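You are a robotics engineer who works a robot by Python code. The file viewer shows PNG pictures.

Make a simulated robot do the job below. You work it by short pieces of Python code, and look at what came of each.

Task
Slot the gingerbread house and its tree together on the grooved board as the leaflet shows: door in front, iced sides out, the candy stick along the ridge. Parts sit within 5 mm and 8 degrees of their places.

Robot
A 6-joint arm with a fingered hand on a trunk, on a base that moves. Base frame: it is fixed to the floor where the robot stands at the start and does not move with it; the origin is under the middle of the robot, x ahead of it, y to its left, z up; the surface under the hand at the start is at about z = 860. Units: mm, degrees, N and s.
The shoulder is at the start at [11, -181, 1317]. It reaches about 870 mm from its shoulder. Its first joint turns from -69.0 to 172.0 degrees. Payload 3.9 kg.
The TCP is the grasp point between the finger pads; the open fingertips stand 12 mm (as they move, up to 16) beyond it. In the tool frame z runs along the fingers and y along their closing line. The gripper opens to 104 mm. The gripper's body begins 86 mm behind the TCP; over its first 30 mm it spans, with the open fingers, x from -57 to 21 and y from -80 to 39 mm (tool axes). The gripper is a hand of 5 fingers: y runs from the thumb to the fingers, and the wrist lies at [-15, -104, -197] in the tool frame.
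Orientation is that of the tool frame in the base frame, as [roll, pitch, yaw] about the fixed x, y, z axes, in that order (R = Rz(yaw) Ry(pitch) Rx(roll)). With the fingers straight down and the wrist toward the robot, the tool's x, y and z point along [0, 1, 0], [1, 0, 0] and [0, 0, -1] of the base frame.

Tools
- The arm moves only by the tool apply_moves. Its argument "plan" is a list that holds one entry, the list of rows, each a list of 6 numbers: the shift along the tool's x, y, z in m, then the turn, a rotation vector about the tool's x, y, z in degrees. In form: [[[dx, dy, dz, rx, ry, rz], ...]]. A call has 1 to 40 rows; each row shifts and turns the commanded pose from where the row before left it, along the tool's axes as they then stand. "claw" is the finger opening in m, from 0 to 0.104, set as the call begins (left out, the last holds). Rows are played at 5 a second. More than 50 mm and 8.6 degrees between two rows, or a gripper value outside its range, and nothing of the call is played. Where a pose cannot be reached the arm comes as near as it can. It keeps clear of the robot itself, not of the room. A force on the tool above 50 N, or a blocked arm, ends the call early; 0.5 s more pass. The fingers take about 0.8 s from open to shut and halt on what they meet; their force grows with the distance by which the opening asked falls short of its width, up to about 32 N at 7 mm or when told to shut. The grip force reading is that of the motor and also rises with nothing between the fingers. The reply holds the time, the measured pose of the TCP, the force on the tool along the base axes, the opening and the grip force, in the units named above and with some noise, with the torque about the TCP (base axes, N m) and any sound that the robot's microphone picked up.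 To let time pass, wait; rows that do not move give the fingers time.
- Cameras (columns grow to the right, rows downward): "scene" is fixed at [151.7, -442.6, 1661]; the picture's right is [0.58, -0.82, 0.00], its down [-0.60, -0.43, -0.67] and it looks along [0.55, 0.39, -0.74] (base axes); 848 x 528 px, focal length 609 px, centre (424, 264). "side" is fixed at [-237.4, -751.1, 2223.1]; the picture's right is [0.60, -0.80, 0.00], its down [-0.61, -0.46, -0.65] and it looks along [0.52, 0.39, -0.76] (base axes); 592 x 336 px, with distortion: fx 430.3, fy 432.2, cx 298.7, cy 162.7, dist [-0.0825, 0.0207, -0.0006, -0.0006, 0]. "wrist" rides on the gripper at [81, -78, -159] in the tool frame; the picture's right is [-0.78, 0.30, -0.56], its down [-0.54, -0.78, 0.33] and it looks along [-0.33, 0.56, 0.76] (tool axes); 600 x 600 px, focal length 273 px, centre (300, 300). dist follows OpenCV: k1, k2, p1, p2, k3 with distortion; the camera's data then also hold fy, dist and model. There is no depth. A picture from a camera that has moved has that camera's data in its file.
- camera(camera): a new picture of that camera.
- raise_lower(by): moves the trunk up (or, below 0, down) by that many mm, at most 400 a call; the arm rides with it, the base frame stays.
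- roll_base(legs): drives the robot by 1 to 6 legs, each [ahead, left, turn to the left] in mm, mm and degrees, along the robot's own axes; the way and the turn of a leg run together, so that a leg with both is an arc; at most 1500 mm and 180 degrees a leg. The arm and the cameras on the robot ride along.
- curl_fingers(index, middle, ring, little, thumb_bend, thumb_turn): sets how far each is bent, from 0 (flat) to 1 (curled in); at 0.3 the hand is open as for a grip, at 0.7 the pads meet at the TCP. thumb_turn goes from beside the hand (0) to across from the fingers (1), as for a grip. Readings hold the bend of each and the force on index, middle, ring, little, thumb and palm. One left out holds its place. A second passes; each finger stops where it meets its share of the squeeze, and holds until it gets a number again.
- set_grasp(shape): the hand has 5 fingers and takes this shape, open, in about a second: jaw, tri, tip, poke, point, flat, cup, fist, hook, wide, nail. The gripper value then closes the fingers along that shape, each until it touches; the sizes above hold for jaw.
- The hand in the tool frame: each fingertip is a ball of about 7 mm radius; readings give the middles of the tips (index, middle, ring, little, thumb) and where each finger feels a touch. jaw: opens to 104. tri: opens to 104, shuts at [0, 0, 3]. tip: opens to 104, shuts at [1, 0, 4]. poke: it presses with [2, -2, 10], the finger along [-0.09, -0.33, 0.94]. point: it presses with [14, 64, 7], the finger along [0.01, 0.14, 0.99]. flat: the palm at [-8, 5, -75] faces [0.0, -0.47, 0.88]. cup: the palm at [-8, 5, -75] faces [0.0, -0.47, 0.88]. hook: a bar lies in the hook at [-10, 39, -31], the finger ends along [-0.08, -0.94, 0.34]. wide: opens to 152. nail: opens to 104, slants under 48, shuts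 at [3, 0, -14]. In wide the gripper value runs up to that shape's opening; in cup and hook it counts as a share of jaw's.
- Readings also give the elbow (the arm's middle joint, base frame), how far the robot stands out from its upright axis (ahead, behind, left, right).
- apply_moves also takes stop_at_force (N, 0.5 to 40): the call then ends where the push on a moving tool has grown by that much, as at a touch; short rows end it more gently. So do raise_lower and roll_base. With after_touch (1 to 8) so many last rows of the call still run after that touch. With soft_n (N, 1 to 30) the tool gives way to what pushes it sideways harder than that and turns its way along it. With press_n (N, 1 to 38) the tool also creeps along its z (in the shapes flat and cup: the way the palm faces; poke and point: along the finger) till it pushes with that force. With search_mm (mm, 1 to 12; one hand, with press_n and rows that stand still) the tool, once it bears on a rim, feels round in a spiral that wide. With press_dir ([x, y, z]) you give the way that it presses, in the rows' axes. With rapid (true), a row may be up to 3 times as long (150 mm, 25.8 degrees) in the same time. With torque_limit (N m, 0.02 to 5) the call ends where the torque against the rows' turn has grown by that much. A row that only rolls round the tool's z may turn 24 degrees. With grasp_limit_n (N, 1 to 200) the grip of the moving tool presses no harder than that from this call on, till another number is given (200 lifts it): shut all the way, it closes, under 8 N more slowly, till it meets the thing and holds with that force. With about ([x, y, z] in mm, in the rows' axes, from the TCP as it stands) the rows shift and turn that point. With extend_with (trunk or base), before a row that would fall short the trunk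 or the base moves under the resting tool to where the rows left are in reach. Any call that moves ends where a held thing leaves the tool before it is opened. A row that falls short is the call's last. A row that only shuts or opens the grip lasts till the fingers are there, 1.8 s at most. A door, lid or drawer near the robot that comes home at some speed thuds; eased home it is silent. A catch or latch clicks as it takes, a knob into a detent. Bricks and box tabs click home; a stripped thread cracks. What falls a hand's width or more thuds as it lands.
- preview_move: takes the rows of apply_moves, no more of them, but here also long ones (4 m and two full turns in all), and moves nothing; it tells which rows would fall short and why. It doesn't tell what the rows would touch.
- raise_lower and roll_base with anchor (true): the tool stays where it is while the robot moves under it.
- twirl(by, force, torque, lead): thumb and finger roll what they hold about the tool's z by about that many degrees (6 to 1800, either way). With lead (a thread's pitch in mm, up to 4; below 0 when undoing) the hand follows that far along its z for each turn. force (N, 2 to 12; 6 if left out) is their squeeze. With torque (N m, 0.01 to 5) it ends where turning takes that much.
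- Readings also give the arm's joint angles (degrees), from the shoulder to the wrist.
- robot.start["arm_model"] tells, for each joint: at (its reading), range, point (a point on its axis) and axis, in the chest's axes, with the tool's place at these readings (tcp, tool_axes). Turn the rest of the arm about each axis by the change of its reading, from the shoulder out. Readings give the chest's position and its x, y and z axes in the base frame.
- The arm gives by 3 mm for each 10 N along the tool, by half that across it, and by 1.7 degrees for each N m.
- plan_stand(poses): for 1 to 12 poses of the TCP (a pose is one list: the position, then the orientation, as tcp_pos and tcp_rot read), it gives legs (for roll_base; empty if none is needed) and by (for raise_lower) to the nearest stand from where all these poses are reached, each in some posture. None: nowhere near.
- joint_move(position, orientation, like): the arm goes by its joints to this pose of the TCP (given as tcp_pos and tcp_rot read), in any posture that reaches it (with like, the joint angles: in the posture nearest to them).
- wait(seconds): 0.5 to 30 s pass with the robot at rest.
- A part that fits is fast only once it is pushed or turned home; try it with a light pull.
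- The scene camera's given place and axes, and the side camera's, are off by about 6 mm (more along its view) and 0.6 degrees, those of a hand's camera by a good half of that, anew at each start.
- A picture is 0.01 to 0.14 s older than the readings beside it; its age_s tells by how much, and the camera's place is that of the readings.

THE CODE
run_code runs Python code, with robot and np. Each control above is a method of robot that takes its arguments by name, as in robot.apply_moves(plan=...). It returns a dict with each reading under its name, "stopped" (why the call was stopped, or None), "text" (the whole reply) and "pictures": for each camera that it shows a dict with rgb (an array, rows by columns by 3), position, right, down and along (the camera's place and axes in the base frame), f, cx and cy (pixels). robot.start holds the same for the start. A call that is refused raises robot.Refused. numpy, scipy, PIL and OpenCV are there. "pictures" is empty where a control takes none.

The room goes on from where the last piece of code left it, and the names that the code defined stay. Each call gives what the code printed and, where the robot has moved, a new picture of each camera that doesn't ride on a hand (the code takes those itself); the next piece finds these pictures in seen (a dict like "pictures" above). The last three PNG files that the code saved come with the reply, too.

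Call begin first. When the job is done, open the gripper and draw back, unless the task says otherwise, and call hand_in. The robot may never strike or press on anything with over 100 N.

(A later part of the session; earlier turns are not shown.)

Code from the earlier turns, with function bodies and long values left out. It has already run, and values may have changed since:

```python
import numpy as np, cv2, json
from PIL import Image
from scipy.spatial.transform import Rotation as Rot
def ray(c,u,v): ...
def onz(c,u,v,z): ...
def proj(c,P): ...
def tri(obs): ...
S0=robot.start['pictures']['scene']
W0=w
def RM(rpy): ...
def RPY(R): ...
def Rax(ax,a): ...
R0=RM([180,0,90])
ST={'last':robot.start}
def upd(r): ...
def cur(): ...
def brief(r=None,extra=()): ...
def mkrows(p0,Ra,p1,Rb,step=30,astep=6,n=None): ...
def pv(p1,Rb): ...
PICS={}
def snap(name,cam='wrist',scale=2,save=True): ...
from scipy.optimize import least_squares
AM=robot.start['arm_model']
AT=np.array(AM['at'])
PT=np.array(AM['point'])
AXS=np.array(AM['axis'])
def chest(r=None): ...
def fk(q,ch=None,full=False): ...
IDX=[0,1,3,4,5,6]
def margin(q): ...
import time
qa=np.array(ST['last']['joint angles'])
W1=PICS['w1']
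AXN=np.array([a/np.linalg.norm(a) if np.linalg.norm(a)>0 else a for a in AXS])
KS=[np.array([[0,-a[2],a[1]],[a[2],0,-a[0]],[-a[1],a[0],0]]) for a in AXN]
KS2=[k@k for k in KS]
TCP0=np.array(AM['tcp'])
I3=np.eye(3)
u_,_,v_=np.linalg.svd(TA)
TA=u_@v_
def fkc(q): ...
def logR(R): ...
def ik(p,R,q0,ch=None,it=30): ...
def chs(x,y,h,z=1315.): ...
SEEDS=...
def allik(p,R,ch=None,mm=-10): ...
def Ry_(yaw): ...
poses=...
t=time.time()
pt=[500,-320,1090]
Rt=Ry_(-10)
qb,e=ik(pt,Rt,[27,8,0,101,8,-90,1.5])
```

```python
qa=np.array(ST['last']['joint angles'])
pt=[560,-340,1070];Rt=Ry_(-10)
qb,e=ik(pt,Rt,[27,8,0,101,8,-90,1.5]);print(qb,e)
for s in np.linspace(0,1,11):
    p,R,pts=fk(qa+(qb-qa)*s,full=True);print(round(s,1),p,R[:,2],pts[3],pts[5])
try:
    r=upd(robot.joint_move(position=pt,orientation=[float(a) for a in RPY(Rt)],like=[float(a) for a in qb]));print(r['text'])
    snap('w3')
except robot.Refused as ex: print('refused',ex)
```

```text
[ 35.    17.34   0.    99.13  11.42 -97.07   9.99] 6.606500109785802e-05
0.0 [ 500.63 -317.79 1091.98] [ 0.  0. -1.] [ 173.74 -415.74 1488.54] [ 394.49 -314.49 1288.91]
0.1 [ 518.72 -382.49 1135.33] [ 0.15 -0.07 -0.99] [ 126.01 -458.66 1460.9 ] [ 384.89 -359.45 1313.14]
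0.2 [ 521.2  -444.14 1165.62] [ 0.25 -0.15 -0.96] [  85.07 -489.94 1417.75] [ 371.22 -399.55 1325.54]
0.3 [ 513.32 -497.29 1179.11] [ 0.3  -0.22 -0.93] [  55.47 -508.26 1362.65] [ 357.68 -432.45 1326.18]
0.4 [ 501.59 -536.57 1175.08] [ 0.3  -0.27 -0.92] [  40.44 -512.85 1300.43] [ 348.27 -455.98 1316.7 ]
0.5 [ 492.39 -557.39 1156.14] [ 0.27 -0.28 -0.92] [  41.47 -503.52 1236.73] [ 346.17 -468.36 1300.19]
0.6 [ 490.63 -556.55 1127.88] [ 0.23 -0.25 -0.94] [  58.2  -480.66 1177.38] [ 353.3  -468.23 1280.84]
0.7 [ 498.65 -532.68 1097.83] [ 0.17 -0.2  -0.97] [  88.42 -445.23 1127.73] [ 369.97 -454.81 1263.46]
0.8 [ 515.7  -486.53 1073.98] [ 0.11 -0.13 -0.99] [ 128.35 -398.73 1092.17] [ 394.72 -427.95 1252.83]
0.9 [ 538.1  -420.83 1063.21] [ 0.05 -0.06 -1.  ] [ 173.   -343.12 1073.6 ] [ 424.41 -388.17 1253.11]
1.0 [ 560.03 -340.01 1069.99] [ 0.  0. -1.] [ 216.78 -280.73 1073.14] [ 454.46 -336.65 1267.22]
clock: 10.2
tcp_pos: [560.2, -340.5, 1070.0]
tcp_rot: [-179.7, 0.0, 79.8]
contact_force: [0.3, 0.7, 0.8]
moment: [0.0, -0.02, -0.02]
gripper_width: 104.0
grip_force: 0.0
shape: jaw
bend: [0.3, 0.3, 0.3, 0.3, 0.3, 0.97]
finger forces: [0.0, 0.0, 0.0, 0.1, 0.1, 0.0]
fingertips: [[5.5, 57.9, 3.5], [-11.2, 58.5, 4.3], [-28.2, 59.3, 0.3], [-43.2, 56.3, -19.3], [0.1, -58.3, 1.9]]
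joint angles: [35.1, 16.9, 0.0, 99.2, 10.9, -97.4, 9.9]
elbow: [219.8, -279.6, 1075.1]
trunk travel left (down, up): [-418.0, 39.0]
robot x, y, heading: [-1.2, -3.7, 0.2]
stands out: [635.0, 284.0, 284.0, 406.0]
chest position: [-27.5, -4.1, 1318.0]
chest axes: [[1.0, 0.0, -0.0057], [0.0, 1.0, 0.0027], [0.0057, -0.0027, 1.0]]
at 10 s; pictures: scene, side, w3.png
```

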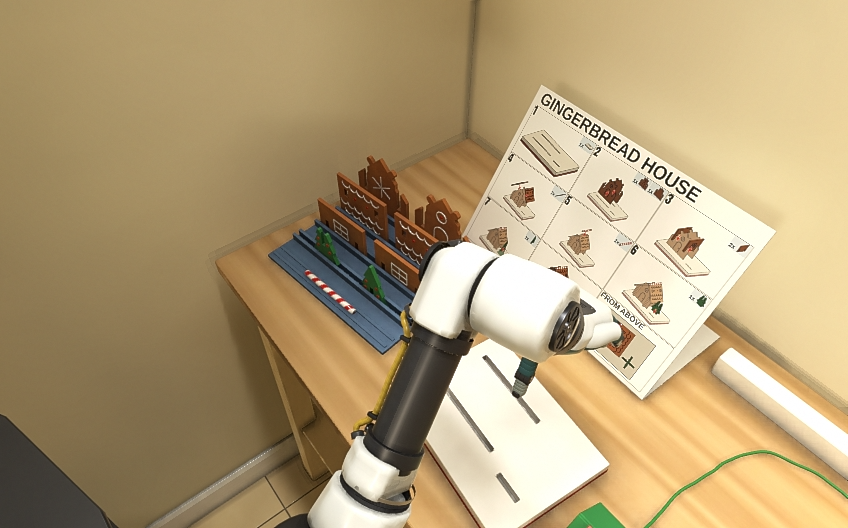

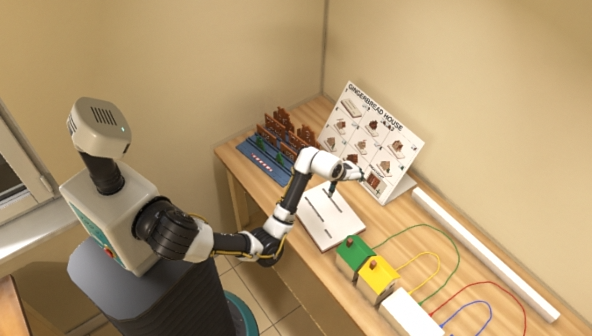

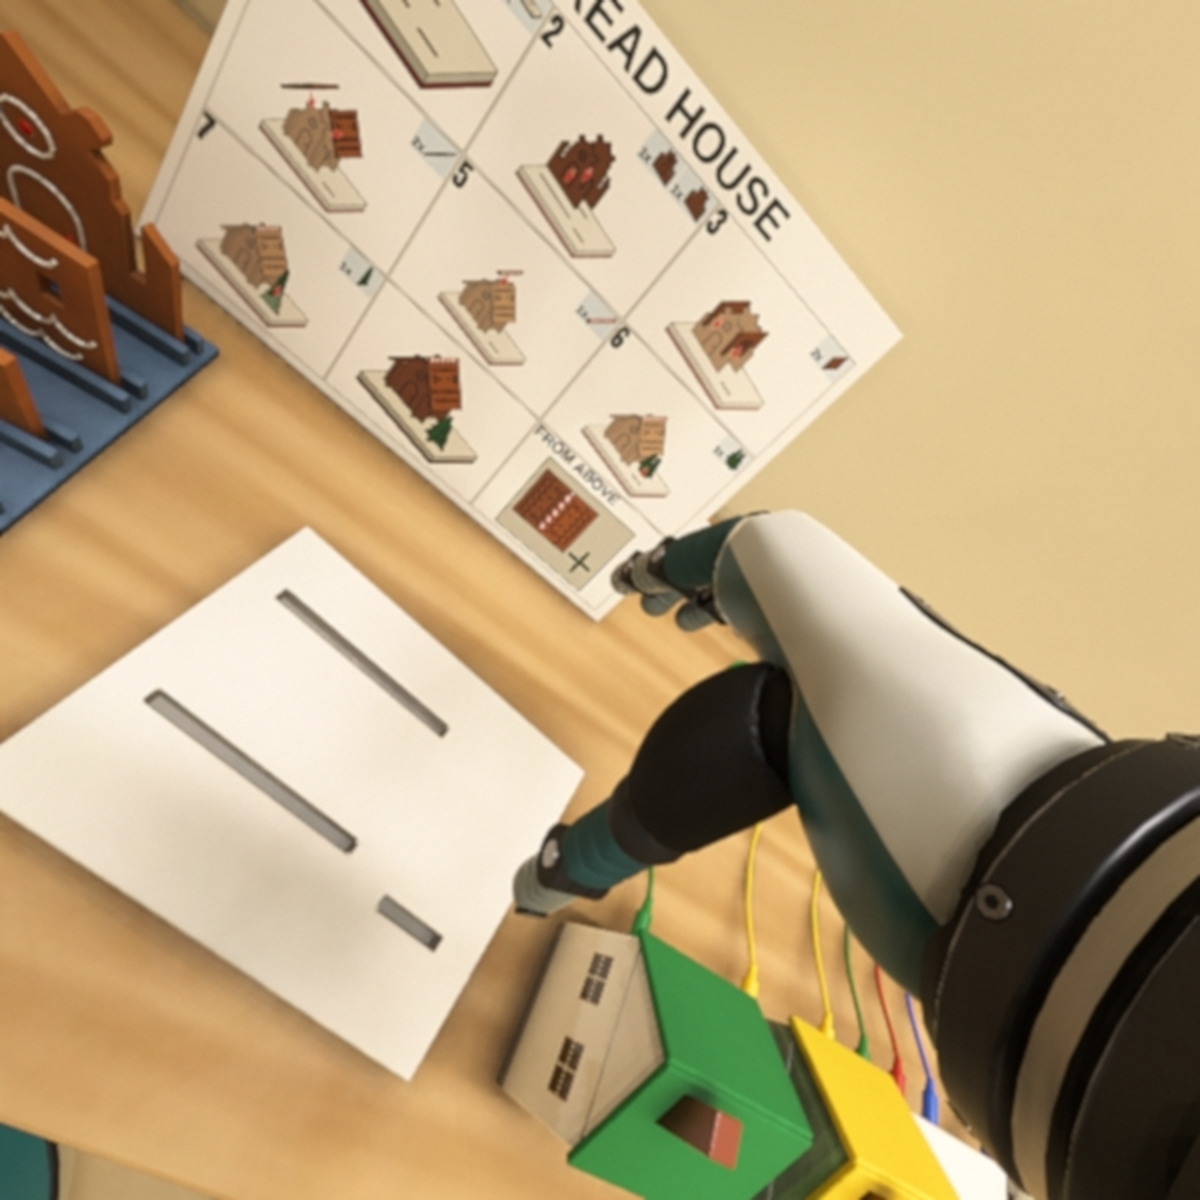

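```python
def pathq(p0,Ra,p1,Rb,q0,ch=None,n=8):
    rv=Rot.from_matrix(Ra.T@Rb).as_rotvec();q=np.array(q0,float);mm=999;emax=0
    for s in np.linspace(0,1,n+1)[1:]:
        q,e=ik(p0+(np.array(p1)-p0)*s,Ra@Rot.from_rotvec(rv*s).as_matrix(),q,ch);mm=min(mm,margin(q));emax=max(emax,e)
    return q,mm,emax
def move(p1,Rb=None,step=30,astep=6,check=True,quiet=False,hold=1,**kw):
    p0,Ra=cur();Rb=Ra if Rb is None else Rb;p1=np.array(p1,float)
    if check:
        q,mm,e=pathq(p0,Ra,p1,Rb,ST['last']['joint angles'])
        if (mm<1 and mm<margin(np.array(ST['last']['joint angles']))-0.5) or e>1: raise Exception(f'path infeasible q={q} margin={mm} e={e}')
    rows=mkrows(p0,Ra,p1,Rb,step,astep)+[[0.]*6]*hold
    while rows:
        r=upd(robot.apply_moves(plan=[rows[:40]],**kw));rows=rows[40:]
        if r['stopped']: break
    if 'out of reach' in r['text']: print('!! OUT OF REACH',[l for l in r['text'].split('\n') if 'reach' in l])
    if not quiet: brief(r,['joint angles'])
    return r
Rl=Rax('z',-5)@Rax('y',-20)@R0
move([640,-300,1010],Rl)
c=snap('w4')
def rect(c,O,ex,ey,xr,yr,s=3,interp=cv2.INTER_CUBIC):
    xs=np.arange(xr[0],xr[1],1/s);ys=np.arange(yr[1],yr[0],-1/s)
    X,Y=np.meshgrid(xs,ys);P=np.array(O)+X[...,None]*np.array(ex)+Y[...,None]*np.array(ey)
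    uv=proj(c,P.reshape(-1,3)).reshape(X.shape+(2,)).astype(np.float32)
    return cv2.remap(c['rgb'],uv[...,0],uv[...,1],interp)
```

```text
t 11.7 pos [640.2, -300.5, 1011.6] rot [159.6, 0.0, 85.1] F [0.2, -0.1, -0.4] M [0.0, 0.03, 0.01] w 104.0 g 0.1 ff [0.0, 0.0, 0.0, 0.0, 0.1, 0.0] stop None ('joint angles', [28.4, 8.7, 0.0, 89.4, 3.9, -60.1, 4.8])
at 12 s; pictures: scene, side, w4.png
```

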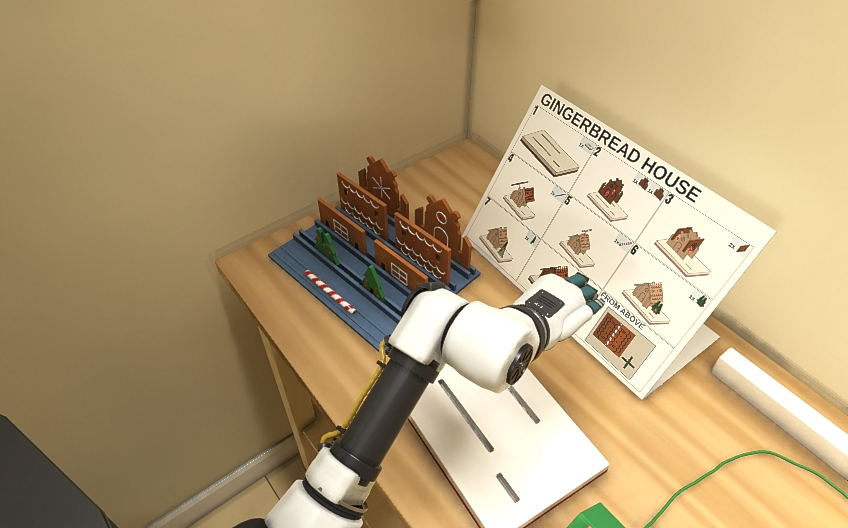

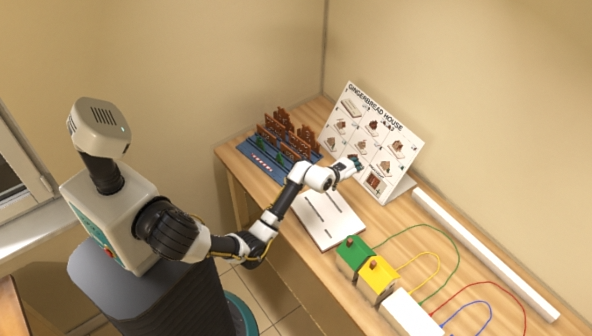

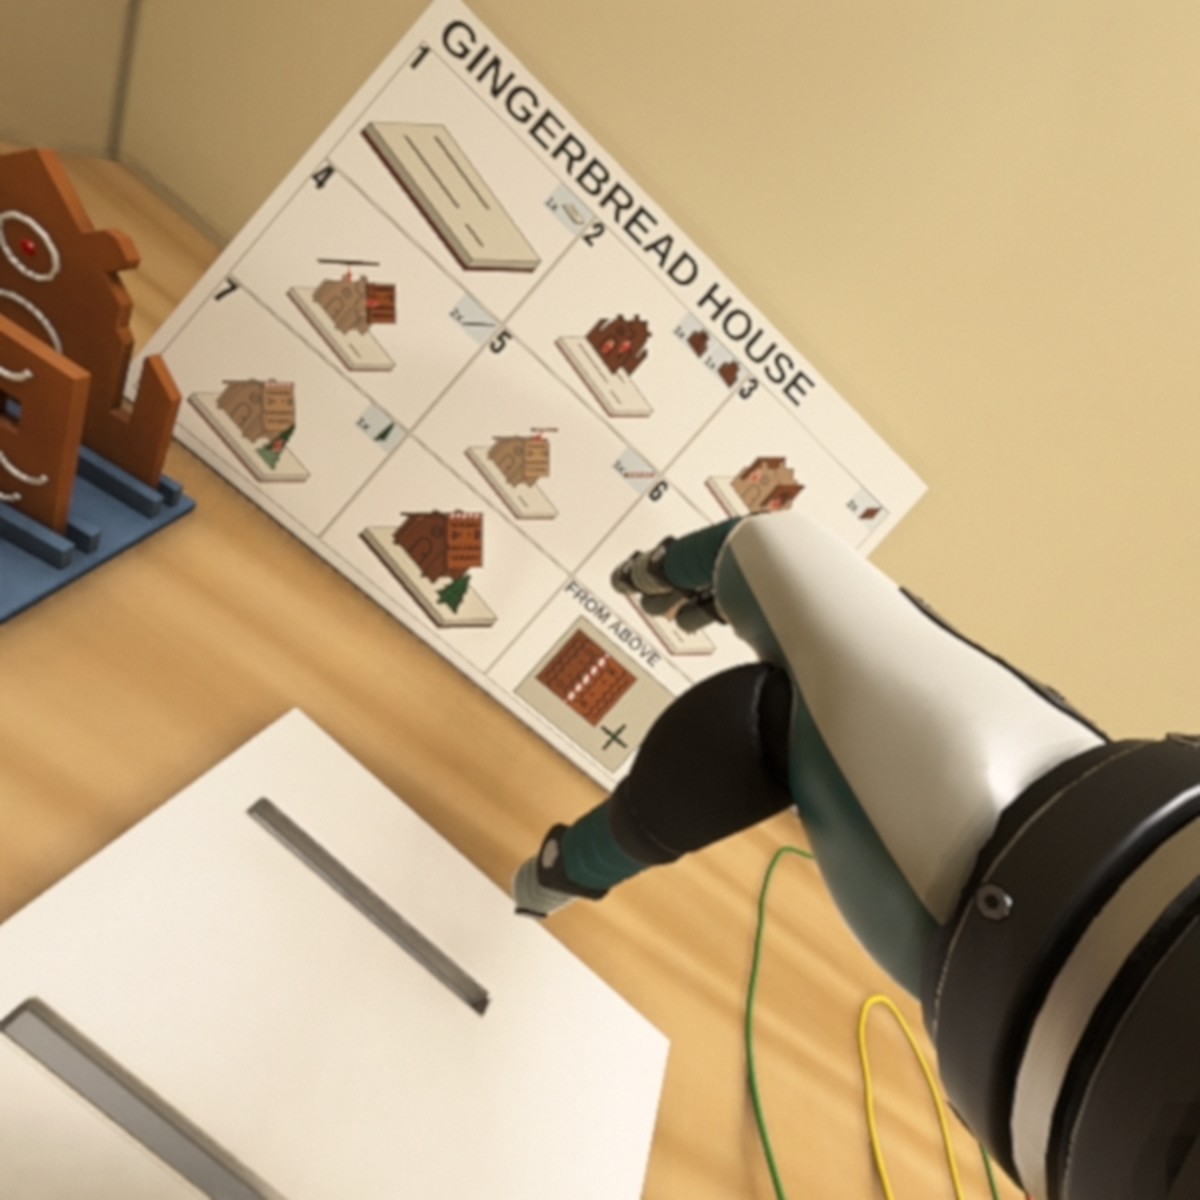

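```python
W2,W3,W4=PICS['w2'],PICS['w3'],PICS['w4']
TL,e1=tri([(W1,336.5,24),(S0,542,85)]);TR,e2=tri([(W1,486,231.5),(W2,441,160),(W3,452,168),(W4,464,244)]);BR,e3=tri([(W1,352,323.5),(W3,298,311),(S0,642,399)])
print(TL,e1,TR,e2,BR,e3)
ex=(TR-TL);ex[2]=0;ex/=np.linalg.norm(ex);ey=TR-BR;ey-=ex*(ey@ex);ey/=np.linalg.norm(ey)
LEAF=(BR,ex,ey)
Image.fromarray(rect(S0,BR,ex,ey,(-440,10),(-10,320),s=3.4,interp=cv2.INTER_LANCZOS4)).save('a.png')
Image.fromarray(rect(W3,BR,ex,ey,(-440,10),(-10,320),s=3.4,interp=cv2.INTER_LANCZOS4)).save('b.png')
```

```text
[ 977.39  -93.26 1122.73] [3.06, 3.06] [ 849.92 -491.22 1124.65] [0.39, 0.85, 0.67, 0.16] [ 700.18 -441.18  878.21] [1.0, 0.99, 1.74]
at 12 s; pictures: a.png, b.png
```

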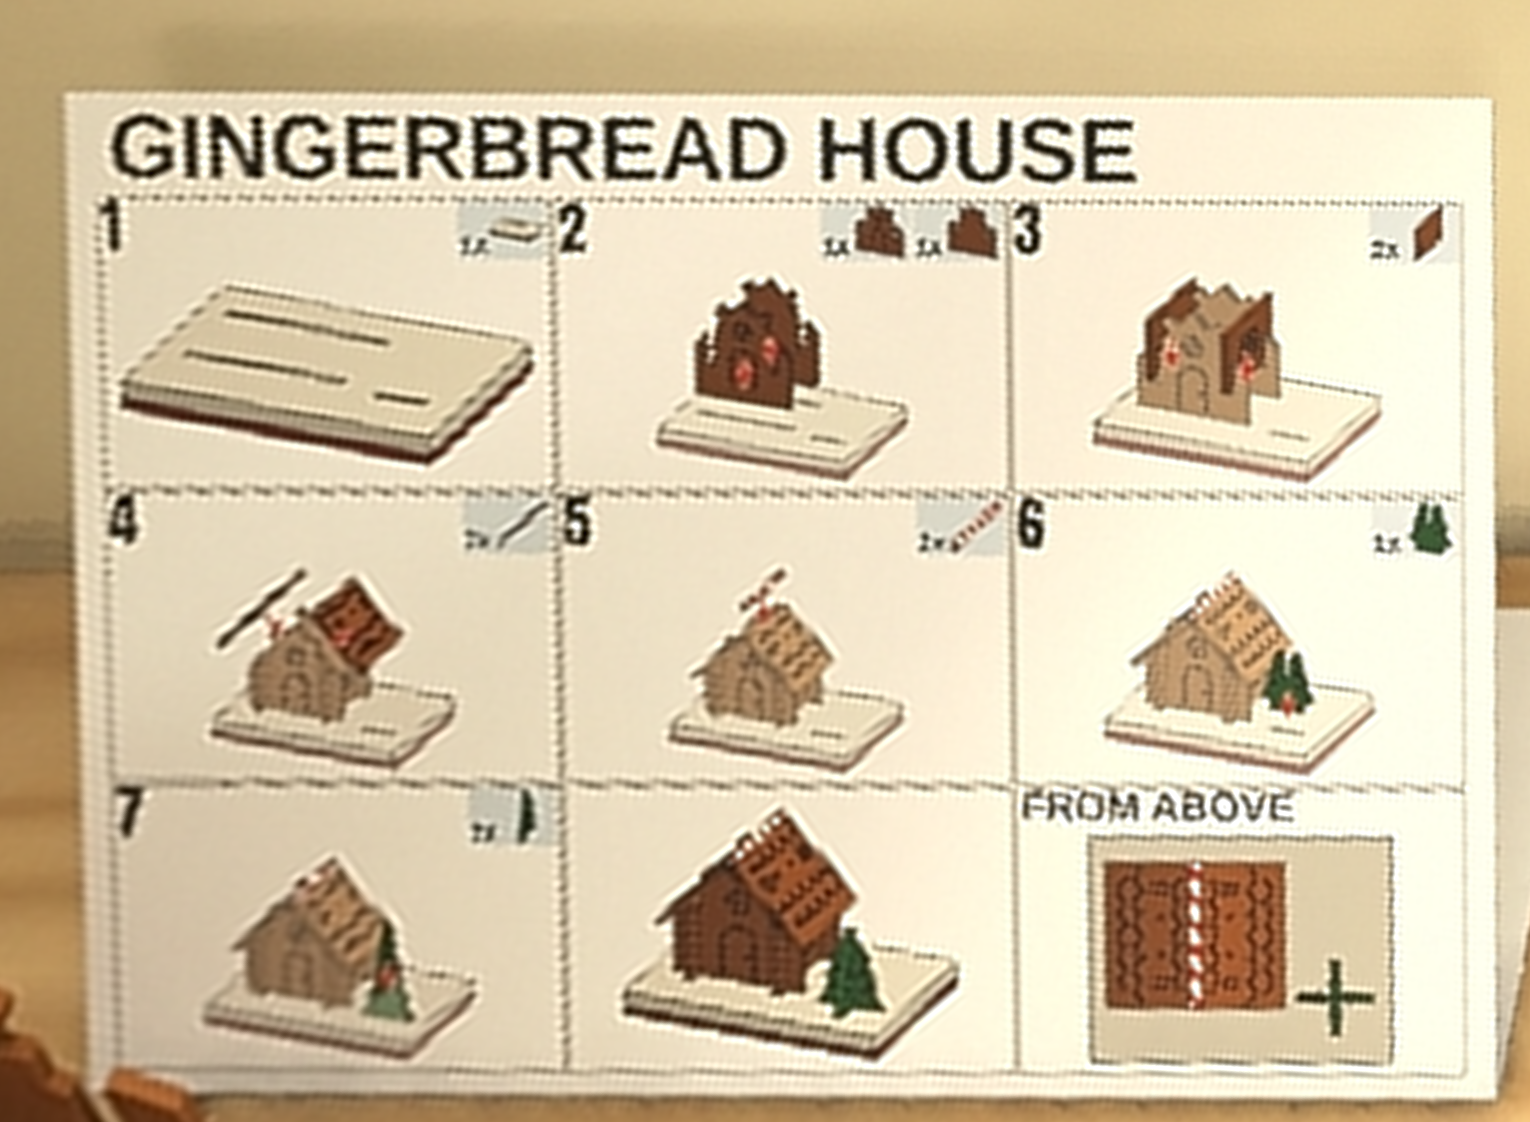

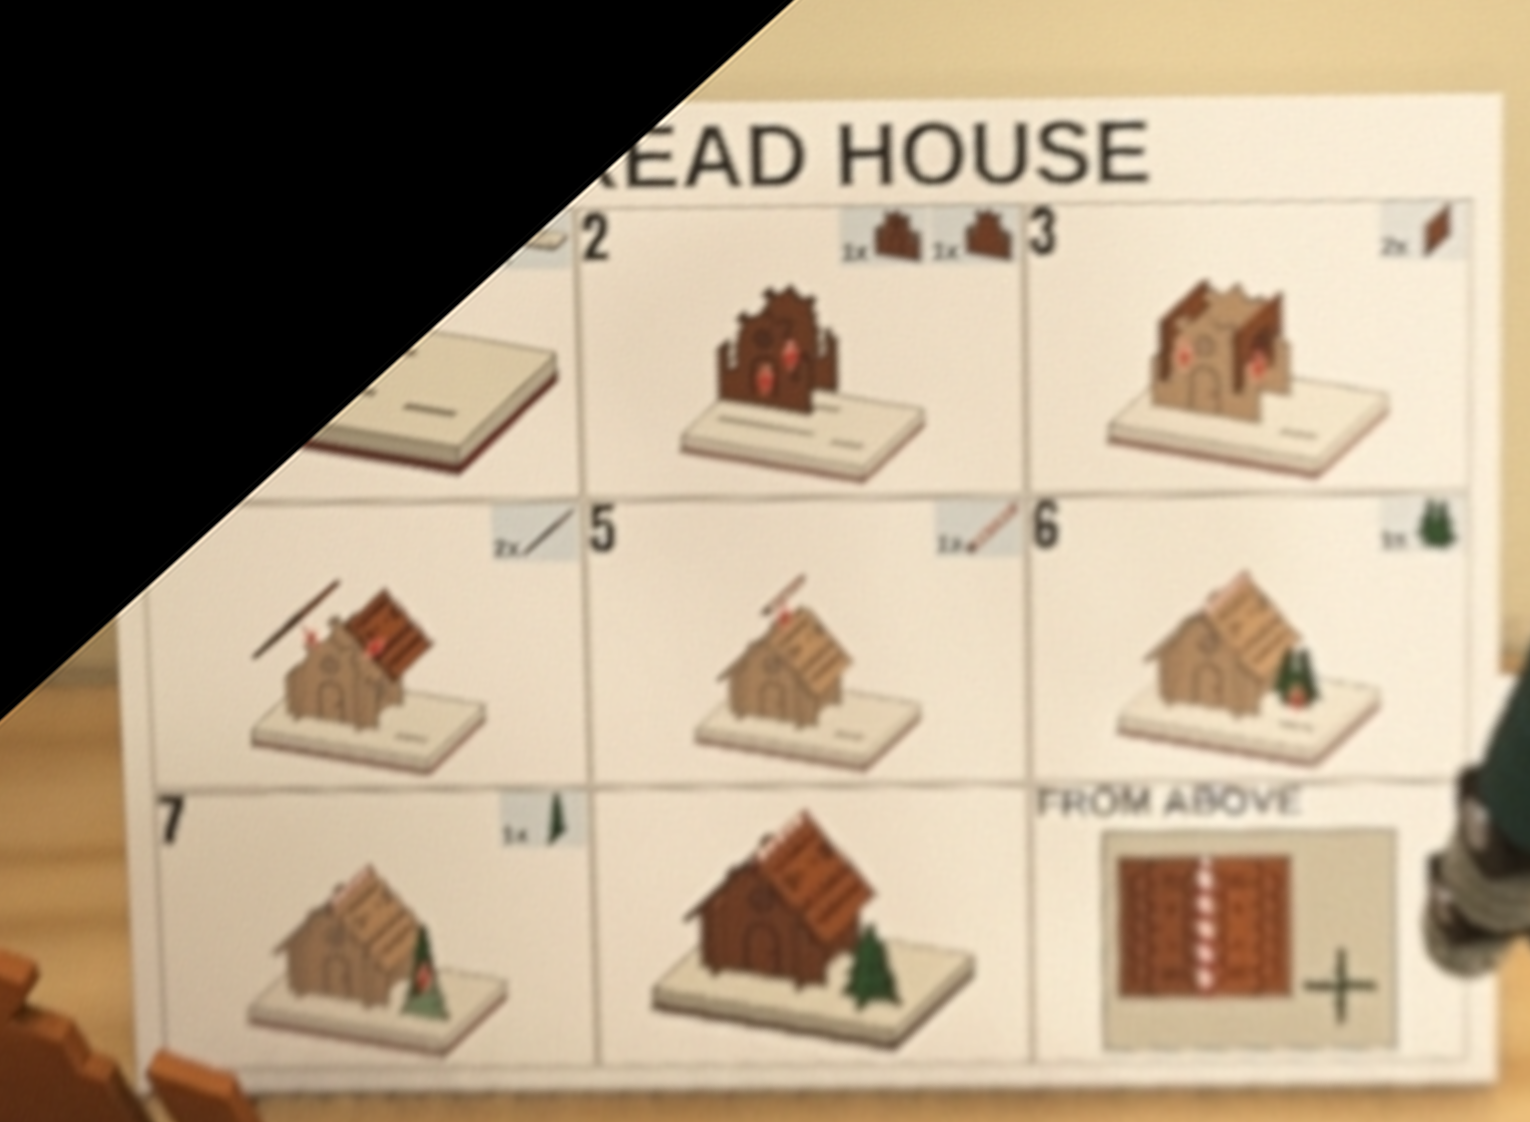

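```python
def Rt(yaw,pitch=0,roll=0): # pitch>0: fingers lean away from the wrist; roll>0: fingers lean toward tool +x
    return Rax('z',yaw)@Rax('y',-pitch)@Rax('x',roll)@R0
views=[([560,-330,980],Rt(-20,-5,0)),([570,-280,1000],Rt(15,0,0)),([560,-260,1020],Rt(50,0,0)),([560,-300,1000],Rt(20,10,25)),([560,-330,1000],Rt(-10,10,25)),([530,-340,1030],Rt(-50,0,0)),([520,-310,1020],Rt(-80,10,0)),([540,-340,1020],Rt(-30,20,-20)),([520,-320,990],Rt(-10,25,0))]
p0,Ra=cur();q=np.array(ST['last']['joint angles'])
for p,R in views:
    q,mm,e=pathq(p0,Ra,p,R,q);p0,Ra=np.array(p,float),R
    print(q,round(mm),round(e,1),'cam',p0+R@[81,-78,-159],'elbow',fk(q,full=True)[2][3])
```

```text
[ 30.37  11.45   0.    89.17   1.04 -88.84  17.21] 26 0.0 cam [ 527.71 -232.05 1145.19] elbow [ 200.12 -246.88 1053.27]
[ 30.71  13.57   0.    94.2   22.51 -88.32 -11.34] 27 0.0 cam [ 473.69 -221.95 1159.  ] elbow [ 200.35 -258.83 1056.69]
[ 37.45  18.04   0.    88.63  45.83 -99.07 -39.3 ] 16 0.0 cam [ 447.81 -267.69 1179.  ] elbow [ 225.57 -283.65 1086.24]
[ 28.23  32.27   0.    85.37  68.43 -76.17 -12.61] 18 0.0 cam [ 456.59 -331.02 1162.08] elbow [ 169.19 -357.85 1085.82]
[ 15.89  31.88   0.   100.59  42.1  -62.54  22.35] 41 0.0 cam [ 454.93 -305.16 1162.08] elbow [ 116.01 -355.94 1056.39]
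[ 30.79   5.84   0.    95.34 -21.89 -99.09  39.45] 16 0.0 cam [ 541.91 -228.18 1189.  ] elbow [ 204.5  -214.83 1050.41]
[  32.35   -6.58    0.     82.41  -53.32 -100.28   65.94] 15 0.0 cam [ 581.64 -193.1  1163.04] elbow [ 211.53 -143.27 1056.14]
[ 21.21  -2.47   0.    94.85 -45.16 -72.33  22.98] 16 0.0 cam [ 505.72 -169.53 1107.69] elbow [ 157.63 -166.95 1020.73]
[  3.36  15.47   0.   113.48  -0.68 -56.    18.29] 22 0.0 cam [ 398.27 -216.29 1101.14] elbow [  58.59 -269.46 1002.09]
at 12 s; pictures: none, as the robot has not moved
```

```python
def settle(n=3):
    ps=[];Rs=[]
    for i in range(n):
        r=upd(robot.wait(seconds=0.5));ps.append(r['tcp_pos']);Rs.append(r['tcp_rot'])
    return np.array(ps),np.array(Rs)
def sheet(names,fn='sheet.png',cols=3,size=500):
    rows=(len(names)+cols-1)//cols;im=Image.new('RGB',(cols*size,rows*size))
    for i,n in enumerate(names): im.paste(Image.fromarray(PICS[n]['rgb']).resize((size,size),Image.LANCZOS),((i%cols)*size,(i//cols)*size))
    im.save(fn)
for i,(p,R) in enumerate(views):
    r=move(p,R)
    if r['stopped']: break
    ps,Rs=settle(2);
    if i<2: print(ps,Rs)
    c=snap(f'b{i}',save=False)
    pp,RR=cur();print('   cam in tool',RR.T@(c['position']-pp),RR.T@c['along'])
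sheet([f'b{i}' for i in range(9)])
```

```text
t 13.1 pos [559.8, -330.0, 978.9] rot [-175.1, 0.0, 70.1] F [0.4, 0.3, 0.3] M [0.0, -0.02, 0.0] w 104.0 g 0.1 ff [0.0, 0.0, 0.0, 0.0, 0.0, 0.1] stop None ('joint angles', [30.2, 10.9, 0.0, 89.9, 0.3, -89.2, 17.1])
[[ 560.3 -329.9  979.4]
 [ 561.2 -329.4  979.4]] [[-175.2    0.2   70.1]
 [-175.2    0.2   70.1]]
   cam in tool [  80.45  -78.56 -159.27] [-0.33  0.55  0.76]
t 15.7 pos [568.5, -279.5, 999.9] rot [-179.9, -0.2, 105.3] F [0.2, -0.4, 0.1] M [0.0, 0.0, -0.01] w 104.0 g 0.1 ff [0.0, 0.1, 0.1, 0.0, 0.0, 0.0] stop None ('joint angles', [30.8, 13.2, 0.0, 94.9, 22.2, -89.3, -11.2])
[[ 568.3 -279.6  999.6]
 [ 568.2 -279.7  999.5]] [[-179.8   -0.3  105. ]
 [-179.7   -0.3  105. ]]
   cam in tool [  81.19  -78.17 -159.57] [-0.33  0.56  0.76]
t 18.4 pos [560.3, -260.4, 1020.5] rot [179.9, 0.0, 140.2] F [0.1, 0.5, 0.1] M [0.01, 0.0, 0.03] w 104.0 g 0.0 ff [0.0, 0.0, 0.0, 0.0, 0.0, 0.1] stop None ('joint angles', [37.6, 17.8, 0.0, 89.2, 45.7, -99.6, -39.0])
   cam in tool [  81.06  -78.75 -157.76] [-0.33  0.56  0.76]
t 21.3 pos [559.9, -299.7, 999.6] rot [168.9, -24.3, 114.6] F [0.2, 1.3, -0.2] M [-0.02, 0.03, 0.03] w 104.0 g 0.0 ff [0.0, 0.0, 0.0, 0.1, 0.0, 0.0] stop None ('joint angles', [27.9, 32.0, 0.0, 86.7, 67.6, -76.2, -11.7])
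   cam in tool [  81.64  -77.81 -158.36] [-0.34  0.56  0.76]
t 24.0 pos [561.2, -329.2, 1000.3] rot [169.0, -25.0, 84.7] F [-0.6, 0.5, 0.1] M [0.01, 0.02, 0.02] w 104.0 g 0.1 ff [0.0, 0.1, 0.1, 0.0, 0.0, 0.0] stop None ('joint angles', [16.1, 31.6, 0.0, 101.1, 41.7, -63.1, 22.9])
   cam in tool [  80.09  -78.67 -158.1 ] [-0.34  0.56  0.76]
t 27.4 pos [528.4, -340.0, 1031.2] rot [179.9, 0.1, 39.9] F [0.0, 0.4, 0.5] M [0.0, -0.01, 0.0] w 104.0 g 0.0 ff [0.1, 0.1, 0.1, 0.0, 0.0, 0.0] stop None ('joint angles', [30.8, 5.4, 0.0, 96.0, -22.7, -99.6, 39.1])
   cam in tool [  81.79  -77.46 -158.28] [-0.33  0.56  0.76]
t 30.1 pos [519.8, -311.2, 1018.3] rot [169.9, -0.3, 9.7] F [0.1, 0.1, -0.3] M [-0.01, -0.01, 0.0] w 104.0 g 0.1 ff [0.0, 0.0, 0.1, 0.1, 0.0, 0.0] stop None ('joint angles', [32.1, -6.7, 0.0, 82.8, -53.7, -100.2, 66.2])
   cam in tool [  81.36  -78.48 -158.54] [-0.33  0.56  0.76]
t 33.4 pos [541.1, -339.4, 1020.8] rot [159.0, 18.8, 53.2] F [-0.4, 0.1, 0.3] M [0.01, 0.01, 0.0] w 104.0 g 0.2 ff [0.1, 0.0, 0.1, 0.0, 0.0, 0.0] stop None ('joint angles', [21.6, -2.8, 0.0, 95.2, -45.1, -72.7, 22.2])
   cam in tool [  80.53  -78.42 -157.89] [-0.34  0.56  0.76]
t 36.6 pos [521.5, -320.0, 989.9] rot [155.0, 0.1, 79.8] F [0.3, 0.1, 0.0] M [0.03, 0.02, 0.01] w 104.0 g 0.2 ff [0.1, 0.0, 0.0, 0.0, 0.1, 0.1] stop None ('joint angles', [3.6, 14.8, 0.0, 113.7, -1.3, -56.5, 17.9])
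   cam in tool [  77.65  -79.49 -159.36] [-0.33  0.56  0.76]
at 38 s; pictures: scene, side, sheet.png
```

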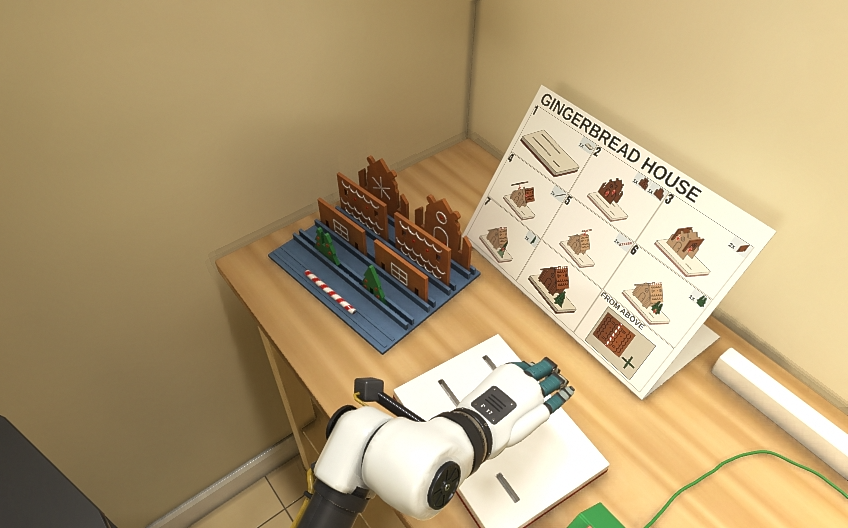

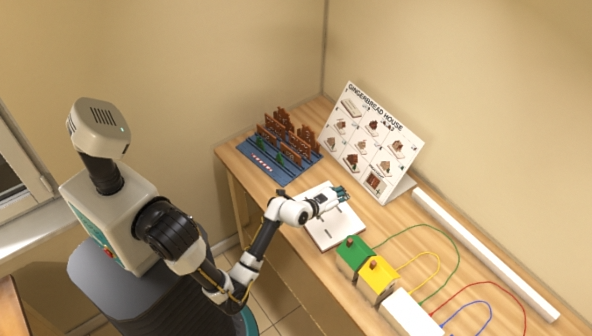

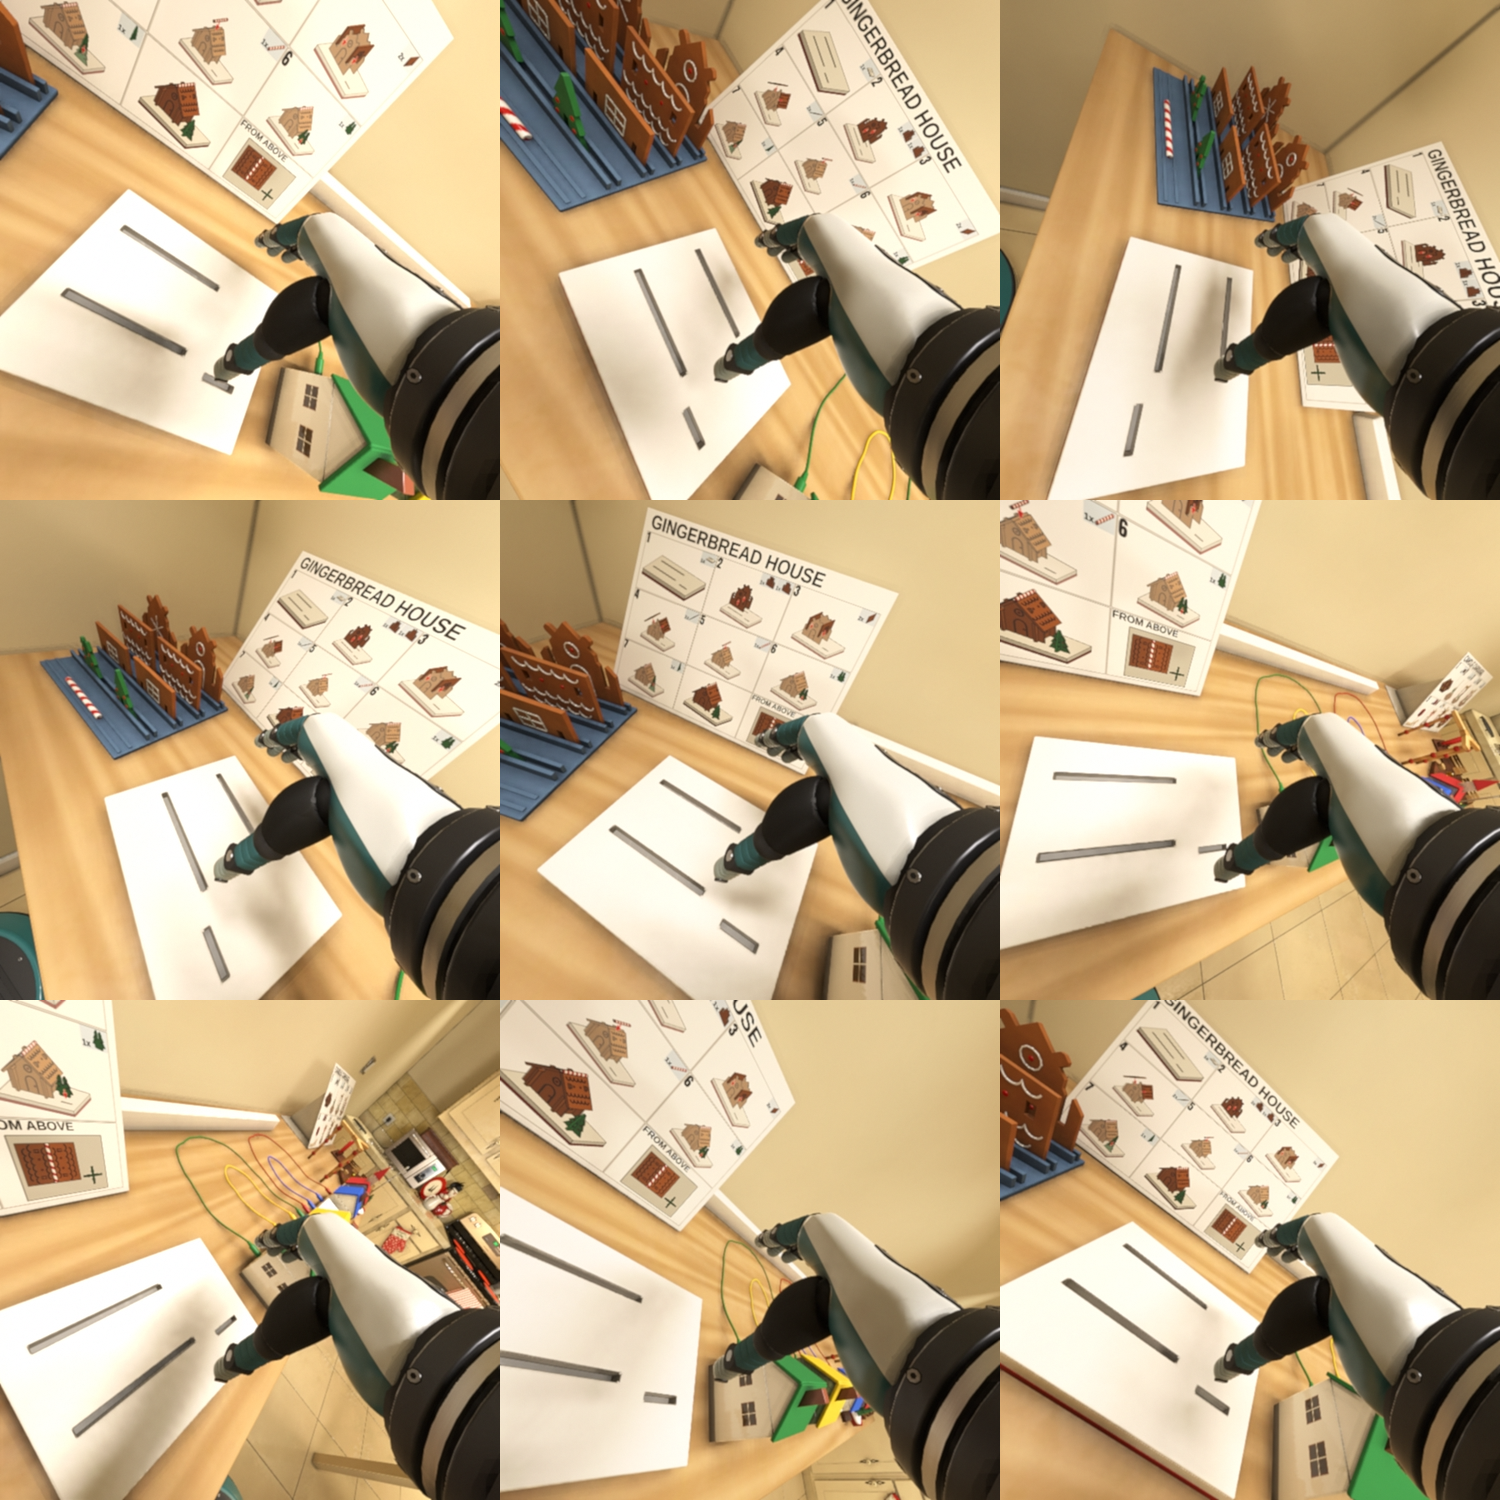

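```python
s=600/500
B=lambda i:PICS[f'b{i}']
def sp(i,x,y): return (B(i),(x-(i%3)*500)*s-0.5,(y-(i//3)*500)*s-0.5)
BLc,e=tri([sp(0,129,189),sp(1,715,228),sp(3,232,756),sp(4,669,756),sp(5,1035,736),sp(8,1132,1221)]);print(BLc,e)
FLc,e=tri([sp(1,559,273),sp(2,1130,237),sp(3,104,798),sp(4,538,870)]);print(FLc,e)
BRc,e=tri([sp(1,790,383),sp(2,1245,466),sp(3,341,915),sp(5,1235,757),sp(6,200,1238),sp(7,702,1298)]);print(BRc,e)
ub=BRc-BLc;ub[2]=0;ub/=np.linalg.norm(ub);vb=np.array([-ub[1],ub[0],0]);print(ub,vb,np.degrees(np.arctan2(vb[1],vb[0])))
def grid(im,xr,yr,s,st=10,col=(0,255,255)):
    im=np.ascontiguousarray(im.copy())
    for x in np.arange(np.ceil(xr[0]/st)*st,xr[1],st):
        X=int(round((x-xr[0])*s));cv2.putText(im,str(int(x)),(X+1,10),0,0.36,col,1)
        for y in np.arange(np.ceil(yr[0]/st)*st,yr[1],st):
            Y=int(round((yr[1]-y)*s));cv2.circle(im,(X,Y),1,col,-1)
    for y in np.arange(np.ceil(yr[0]/st)*st,yr[1],st):
        Y=int(round((yr[1]-y)*s));cv2.putText(im,str(int(y)),(0,Y-1),0,0.36,col,1)
    return im
xr=(-20,280);yr=(-200,20)
ims=[grid(rect(c,BLc,ub,vb,xr,yr,2.6),xr,yr,2.6,20,(0,0,255)) for c in (B(0),B(2),B(6),W3)]
Image.fromarray(np.vstack([np.hstack(ims[:2]),np.hstack(ims[2:])])).save('a.png')
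```

```text
[ 670.03 -222.75  887.68] [1.02, 2.66, 2.05, 1.9, 1.12, 2.14]
[ 505.14 -150.64  880.24] [0.31, 1.52, 0.43, 1.78]
[ 579.18 -443.26  890.94] [1.21, 2.39, 1.28, 1.22, 3.32, 1.37]
[-0.38 -0.92  0.  ] [ 0.92 -0.38  0.  ] -22.392617703522692
at 38 s; pictures: a.png
```

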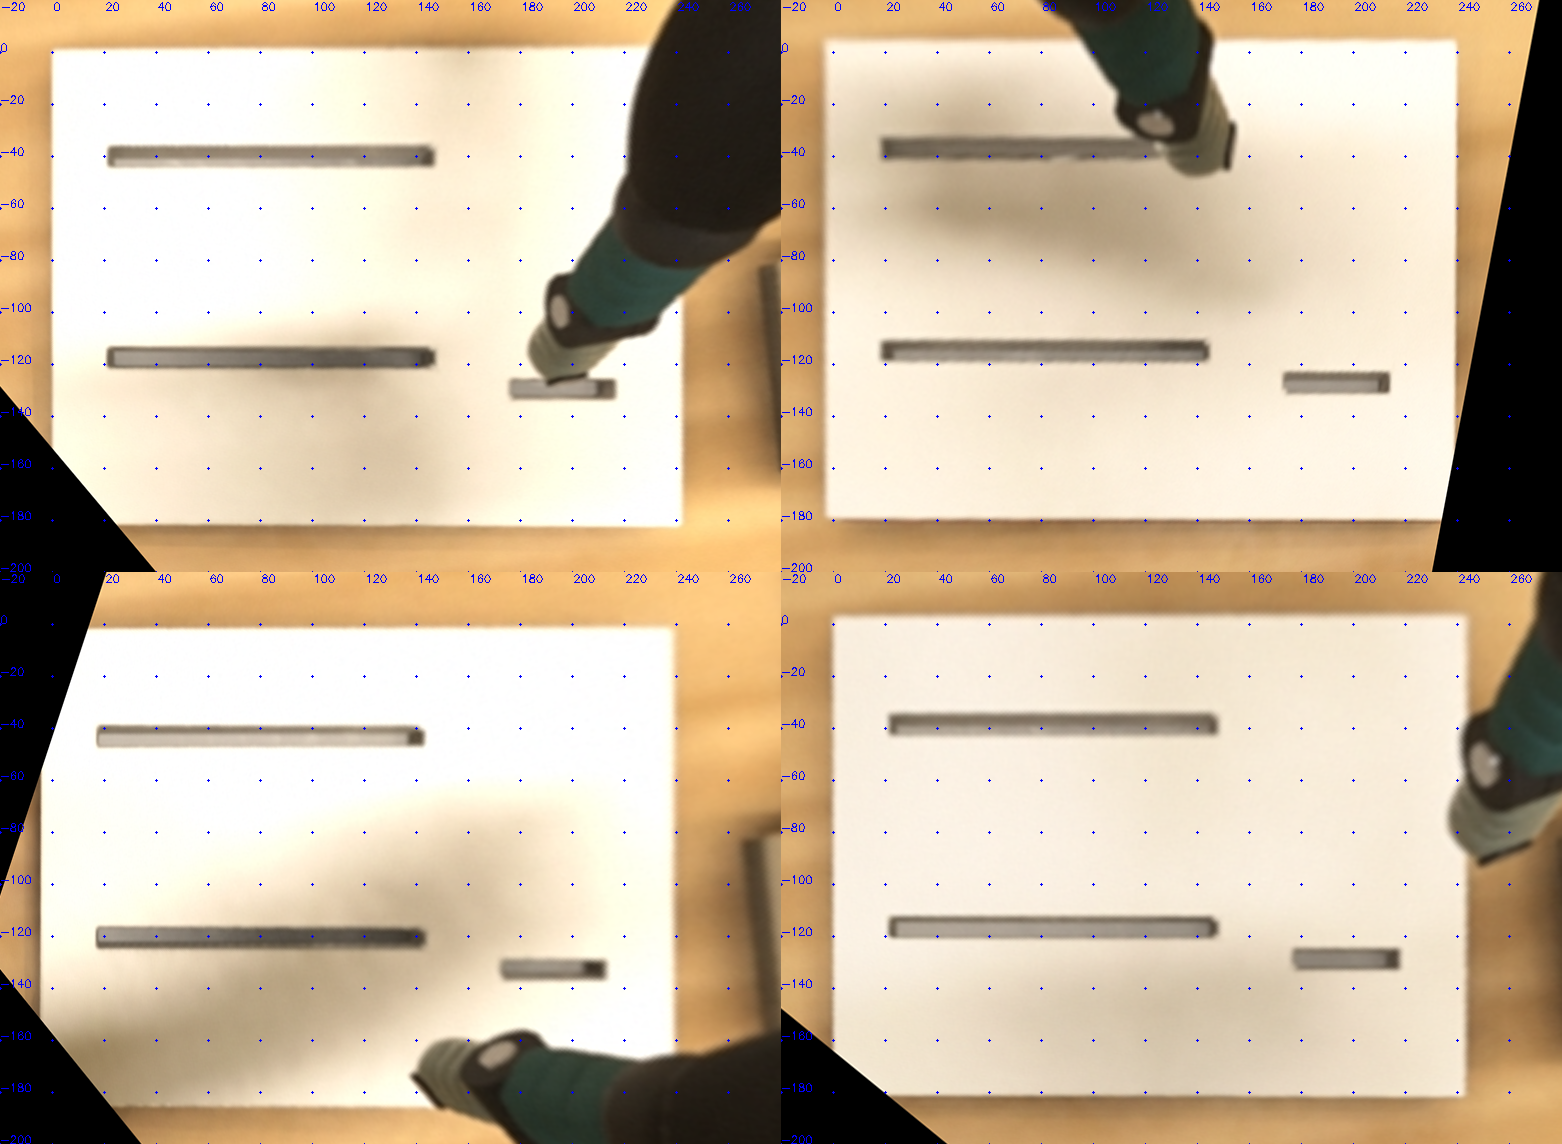

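```python
from scipy.ndimage import map_coordinates, gaussian_filter
names=['w1','w2','w3','w4']+[f'b{i}' for i in range(9)]
HM=np.zeros((600,600),np.uint8)
cv2.fillPoly(HM,[np.array([(600,600),(470,600),(455,490),(420,440),(392,405),(335,440),(270,465),(250,455),(252,430),(300,395),(320,355),(360,325),(320,315),(298,290),(320,268),(375,250),(405,250),(560,360),(600,360)])],1)
def camR(c): 
    M=np.array([c['right'],c['down'],c['along']],float).T;u,_,v=np.linalg.svd(M);return u@v
def corr(c,h):
    R=camR(c);R2=R@Rot.from_rotvec(np.radians(h[3:6])).as_matrix();d=dict(c)
    d['position']=np.array(c['position'])+R@h[:3];d['right'],d['down'],d['along']=R2.T;return d
def bframe(b):
    a=np.radians(b[3]);v=np.array([np.cos(a),np.sin(a),0]);u=np.array([v[1],-v[0],0]);return np.array(b[:3]),u,v
def bedges(b):
    O,u,v=bframe(b);Wd,D,u0,u1,v1,v2,gw,t0,t1,v3=b[4:14];E=[]
    def rc(a0,a1,b0,b1,sg,skip=()):
        for k,(p,q) in enumerate([((a0,b1),(a1,b1)),((a1,b1),(a1,b0)),((a1,b0),(a0,b0)),((a0,b0),(a0,b1))]):
            E.append((O+p[0]*u+p[1]*v,O+q[0]*u+q[1]*v,sg))
    rc(0,Wd,-D,0,1);rc(u0,u1,v1-gw/2,v1+gw/2,-1);rc(u0,u1,v2-gw/2,v2+gw/2,-1);rc(t0,t1,v3-gw/2,v3+gw/2,-1)
    return E
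def findedge(img,uv,nrm,rad,sign=0,thr=6):
    ts=np.arange(-rad,rad+.01,.25);P=uv[:,None,:]+ts[None,:,None]*nrm[:,None,:]
    val=map_coordinates(img,[P[...,1],P[...,0]],order=1,mode='nearest');g=(val[:,4:]-val[:,:-4]);tt=ts[2:-2]
    g=np.abs(g) if sign==0 else g*sign
    k=g.argmax(1);gm=g.max(1);ok=(gm>thr)&(k>0)&(k<len(tt)-1);t=np.zeros(len(k))
    for i in range(len(k)):
        a=max(k[i]-4,0);bb=min(k[i]+5,len(tt));w_=np.clip(g[i,a:bb]-0.6*gm[i],0,None);t[i]=(w_*tt[a:bb]).sum()/max(w_.sum(),1e-9)
    return uv+t[:,None]*nrm,ok
def boardobs(c,b,rad,mask=HM):
    img=gaussian_filter(c['rgb'][...,2].astype(float),0.6);obs=[];H,Wi=img.shape
    for k,(P,Q,sg) in enumerate(bedges(b)):
        L=np.linalg.norm(Q-P);ss=np.linspace(0.06,0.94,20) if L>20 else np.array([.4,.5,.6])
        if k<4:
            out=np.cross([0,0,1],(Q-P)/L)
            if (c['position']-P)@out>-3: continue
        X=P+ss[:,None]*(Q-P);uv=proj(c,X);d=proj(c,X+0.5*(Q-P)/L)-uv;d/=np.linalg.norm(d,axis=1)[:,None];nr=np.stack([d[:,1],-d[:,0]],1)
        m,ok=findedge(img,uv,nr,rad,-sg)
        ok&=(uv[:,0]>8)&(uv[:,0]<Wi-8)&(uv[:,1]>8)&(uv[:,1]<H-8)&((X-c['position'])@c['along']>20)
        if mask is not None: ok&=mask[np.clip(uv[:,1].astype(int),0,H-1),np.clip(uv[:,0].astype(int),0,Wi-1)]==0
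        if ok.any(): obs.append((k,ss[ok],m[ok],nr[ok]))
    return obs
def boardres(c,b,obs):
    E=bedges(b);return np.concatenate([((proj(c,E[k][0]+ss[:,None]*(E[k][1]-E[k][0]))-m)*nr).sum(1) for k,ss,m,nr in obs]) if obs else np.zeros(0)
x=np.r_[np.zeros(6),BLc[0]+1,BLc[1]+1,887,-22.4,242,184,20,146,-41,-118.5,7.5,175,216,-131]
for it,rad in enumerate([9,6,4,3,3]):
    OB={n:boardobs(corr(PICS[n],x[:6]),x[6:],rad) for n in names}
    f=lambda x:np.concatenate([boardres(corr(PICS[n],x[:6]),x[6:],OB[n]) for n in names])
    s_=least_squares(f,x,loss='soft_l1',f_scale=0.3,max_nfev=15);x=s_.x;print(x,np.median(np.abs(s_.fun)),len(s_.fun))
for n in names:
    r_=boardres(corr(PICS[n],x[:6]),x[6:],OB[n]);print(n,len(r_),round(np.median(np.abs(r_)),2),round(np.percentile(np.abs(r_),90),2))
print(np.sqrt(np.diag(np.linalg.inv(s_.jac.T@s_.jac)))*0.3)
HE=x[:6].copy();BD=x[6:].copy()
```

```text
[  -1.95   -4.09   -3.91   -0.19   -0.06    0.15  678.28 -218.14  882.36  -22.63  250.2   189.74   22.    152.42  -43.06 -123.04    8.76  181.95
  224.03 -135.48] 0.3156257363823003 2315
[  -1.76   -3.85   -4.14   -0.2    -0.03    0.27  678.09 -218.51  882.93  -22.73  249.78  189.48   21.97  152.08  -42.92 -122.85    8.74  181.22
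  223.47 -135.36] 0.29374219156963255 2324
[  -1.75   -3.86   -4.13   -0.2    -0.03    0.27  678.1  -218.51  882.91  -22.73  249.8   189.5    21.96  152.09  -42.93 -122.86    8.74  181.25
  223.49 -135.37] 0.29428221293433415 2330
[  -1.75   -3.64   -4.13   -0.19   -0.03    0.29  677.88 -218.63  882.98  -22.74  249.57  189.4    21.93  151.9   -42.91 -122.79    8.74  180.99
  223.21 -135.29] 0.27867957529116444 2301
[  -1.77   -3.57   -4.12   -0.19   -0.03    0.29  677.79 -218.7   883.03  -22.75  249.48  189.34   22.    151.83  -42.9  -122.76    8.74  180.93
  223.14 -135.24] 0.273195497956747 2297
w1 137 0.41 0.84
w2 195 0.23 0.47
w3 207 0.26 0.55
w4 107 0.21 0.56
b0 183 0.24 0.56
b1 188 0.19 0.92
b2 177 0.19 0.43
b3 186 0.15 0.39
b4 203 0.96 1.28
b5 199 0.2 0.52
b6 178 0.17 0.51
b7 171 0.75 0.99
b8 166 0.67 1.91
[0.12 0.13 0.07 0.02 0.02 0.02 0.08 0.08 0.09 0.02 0.11 0.09 0.06 0.09 0.05 0.06 0.02 0.11 0.13 0.07]
at 38 s; pictures: none, as the robot has not moved
```

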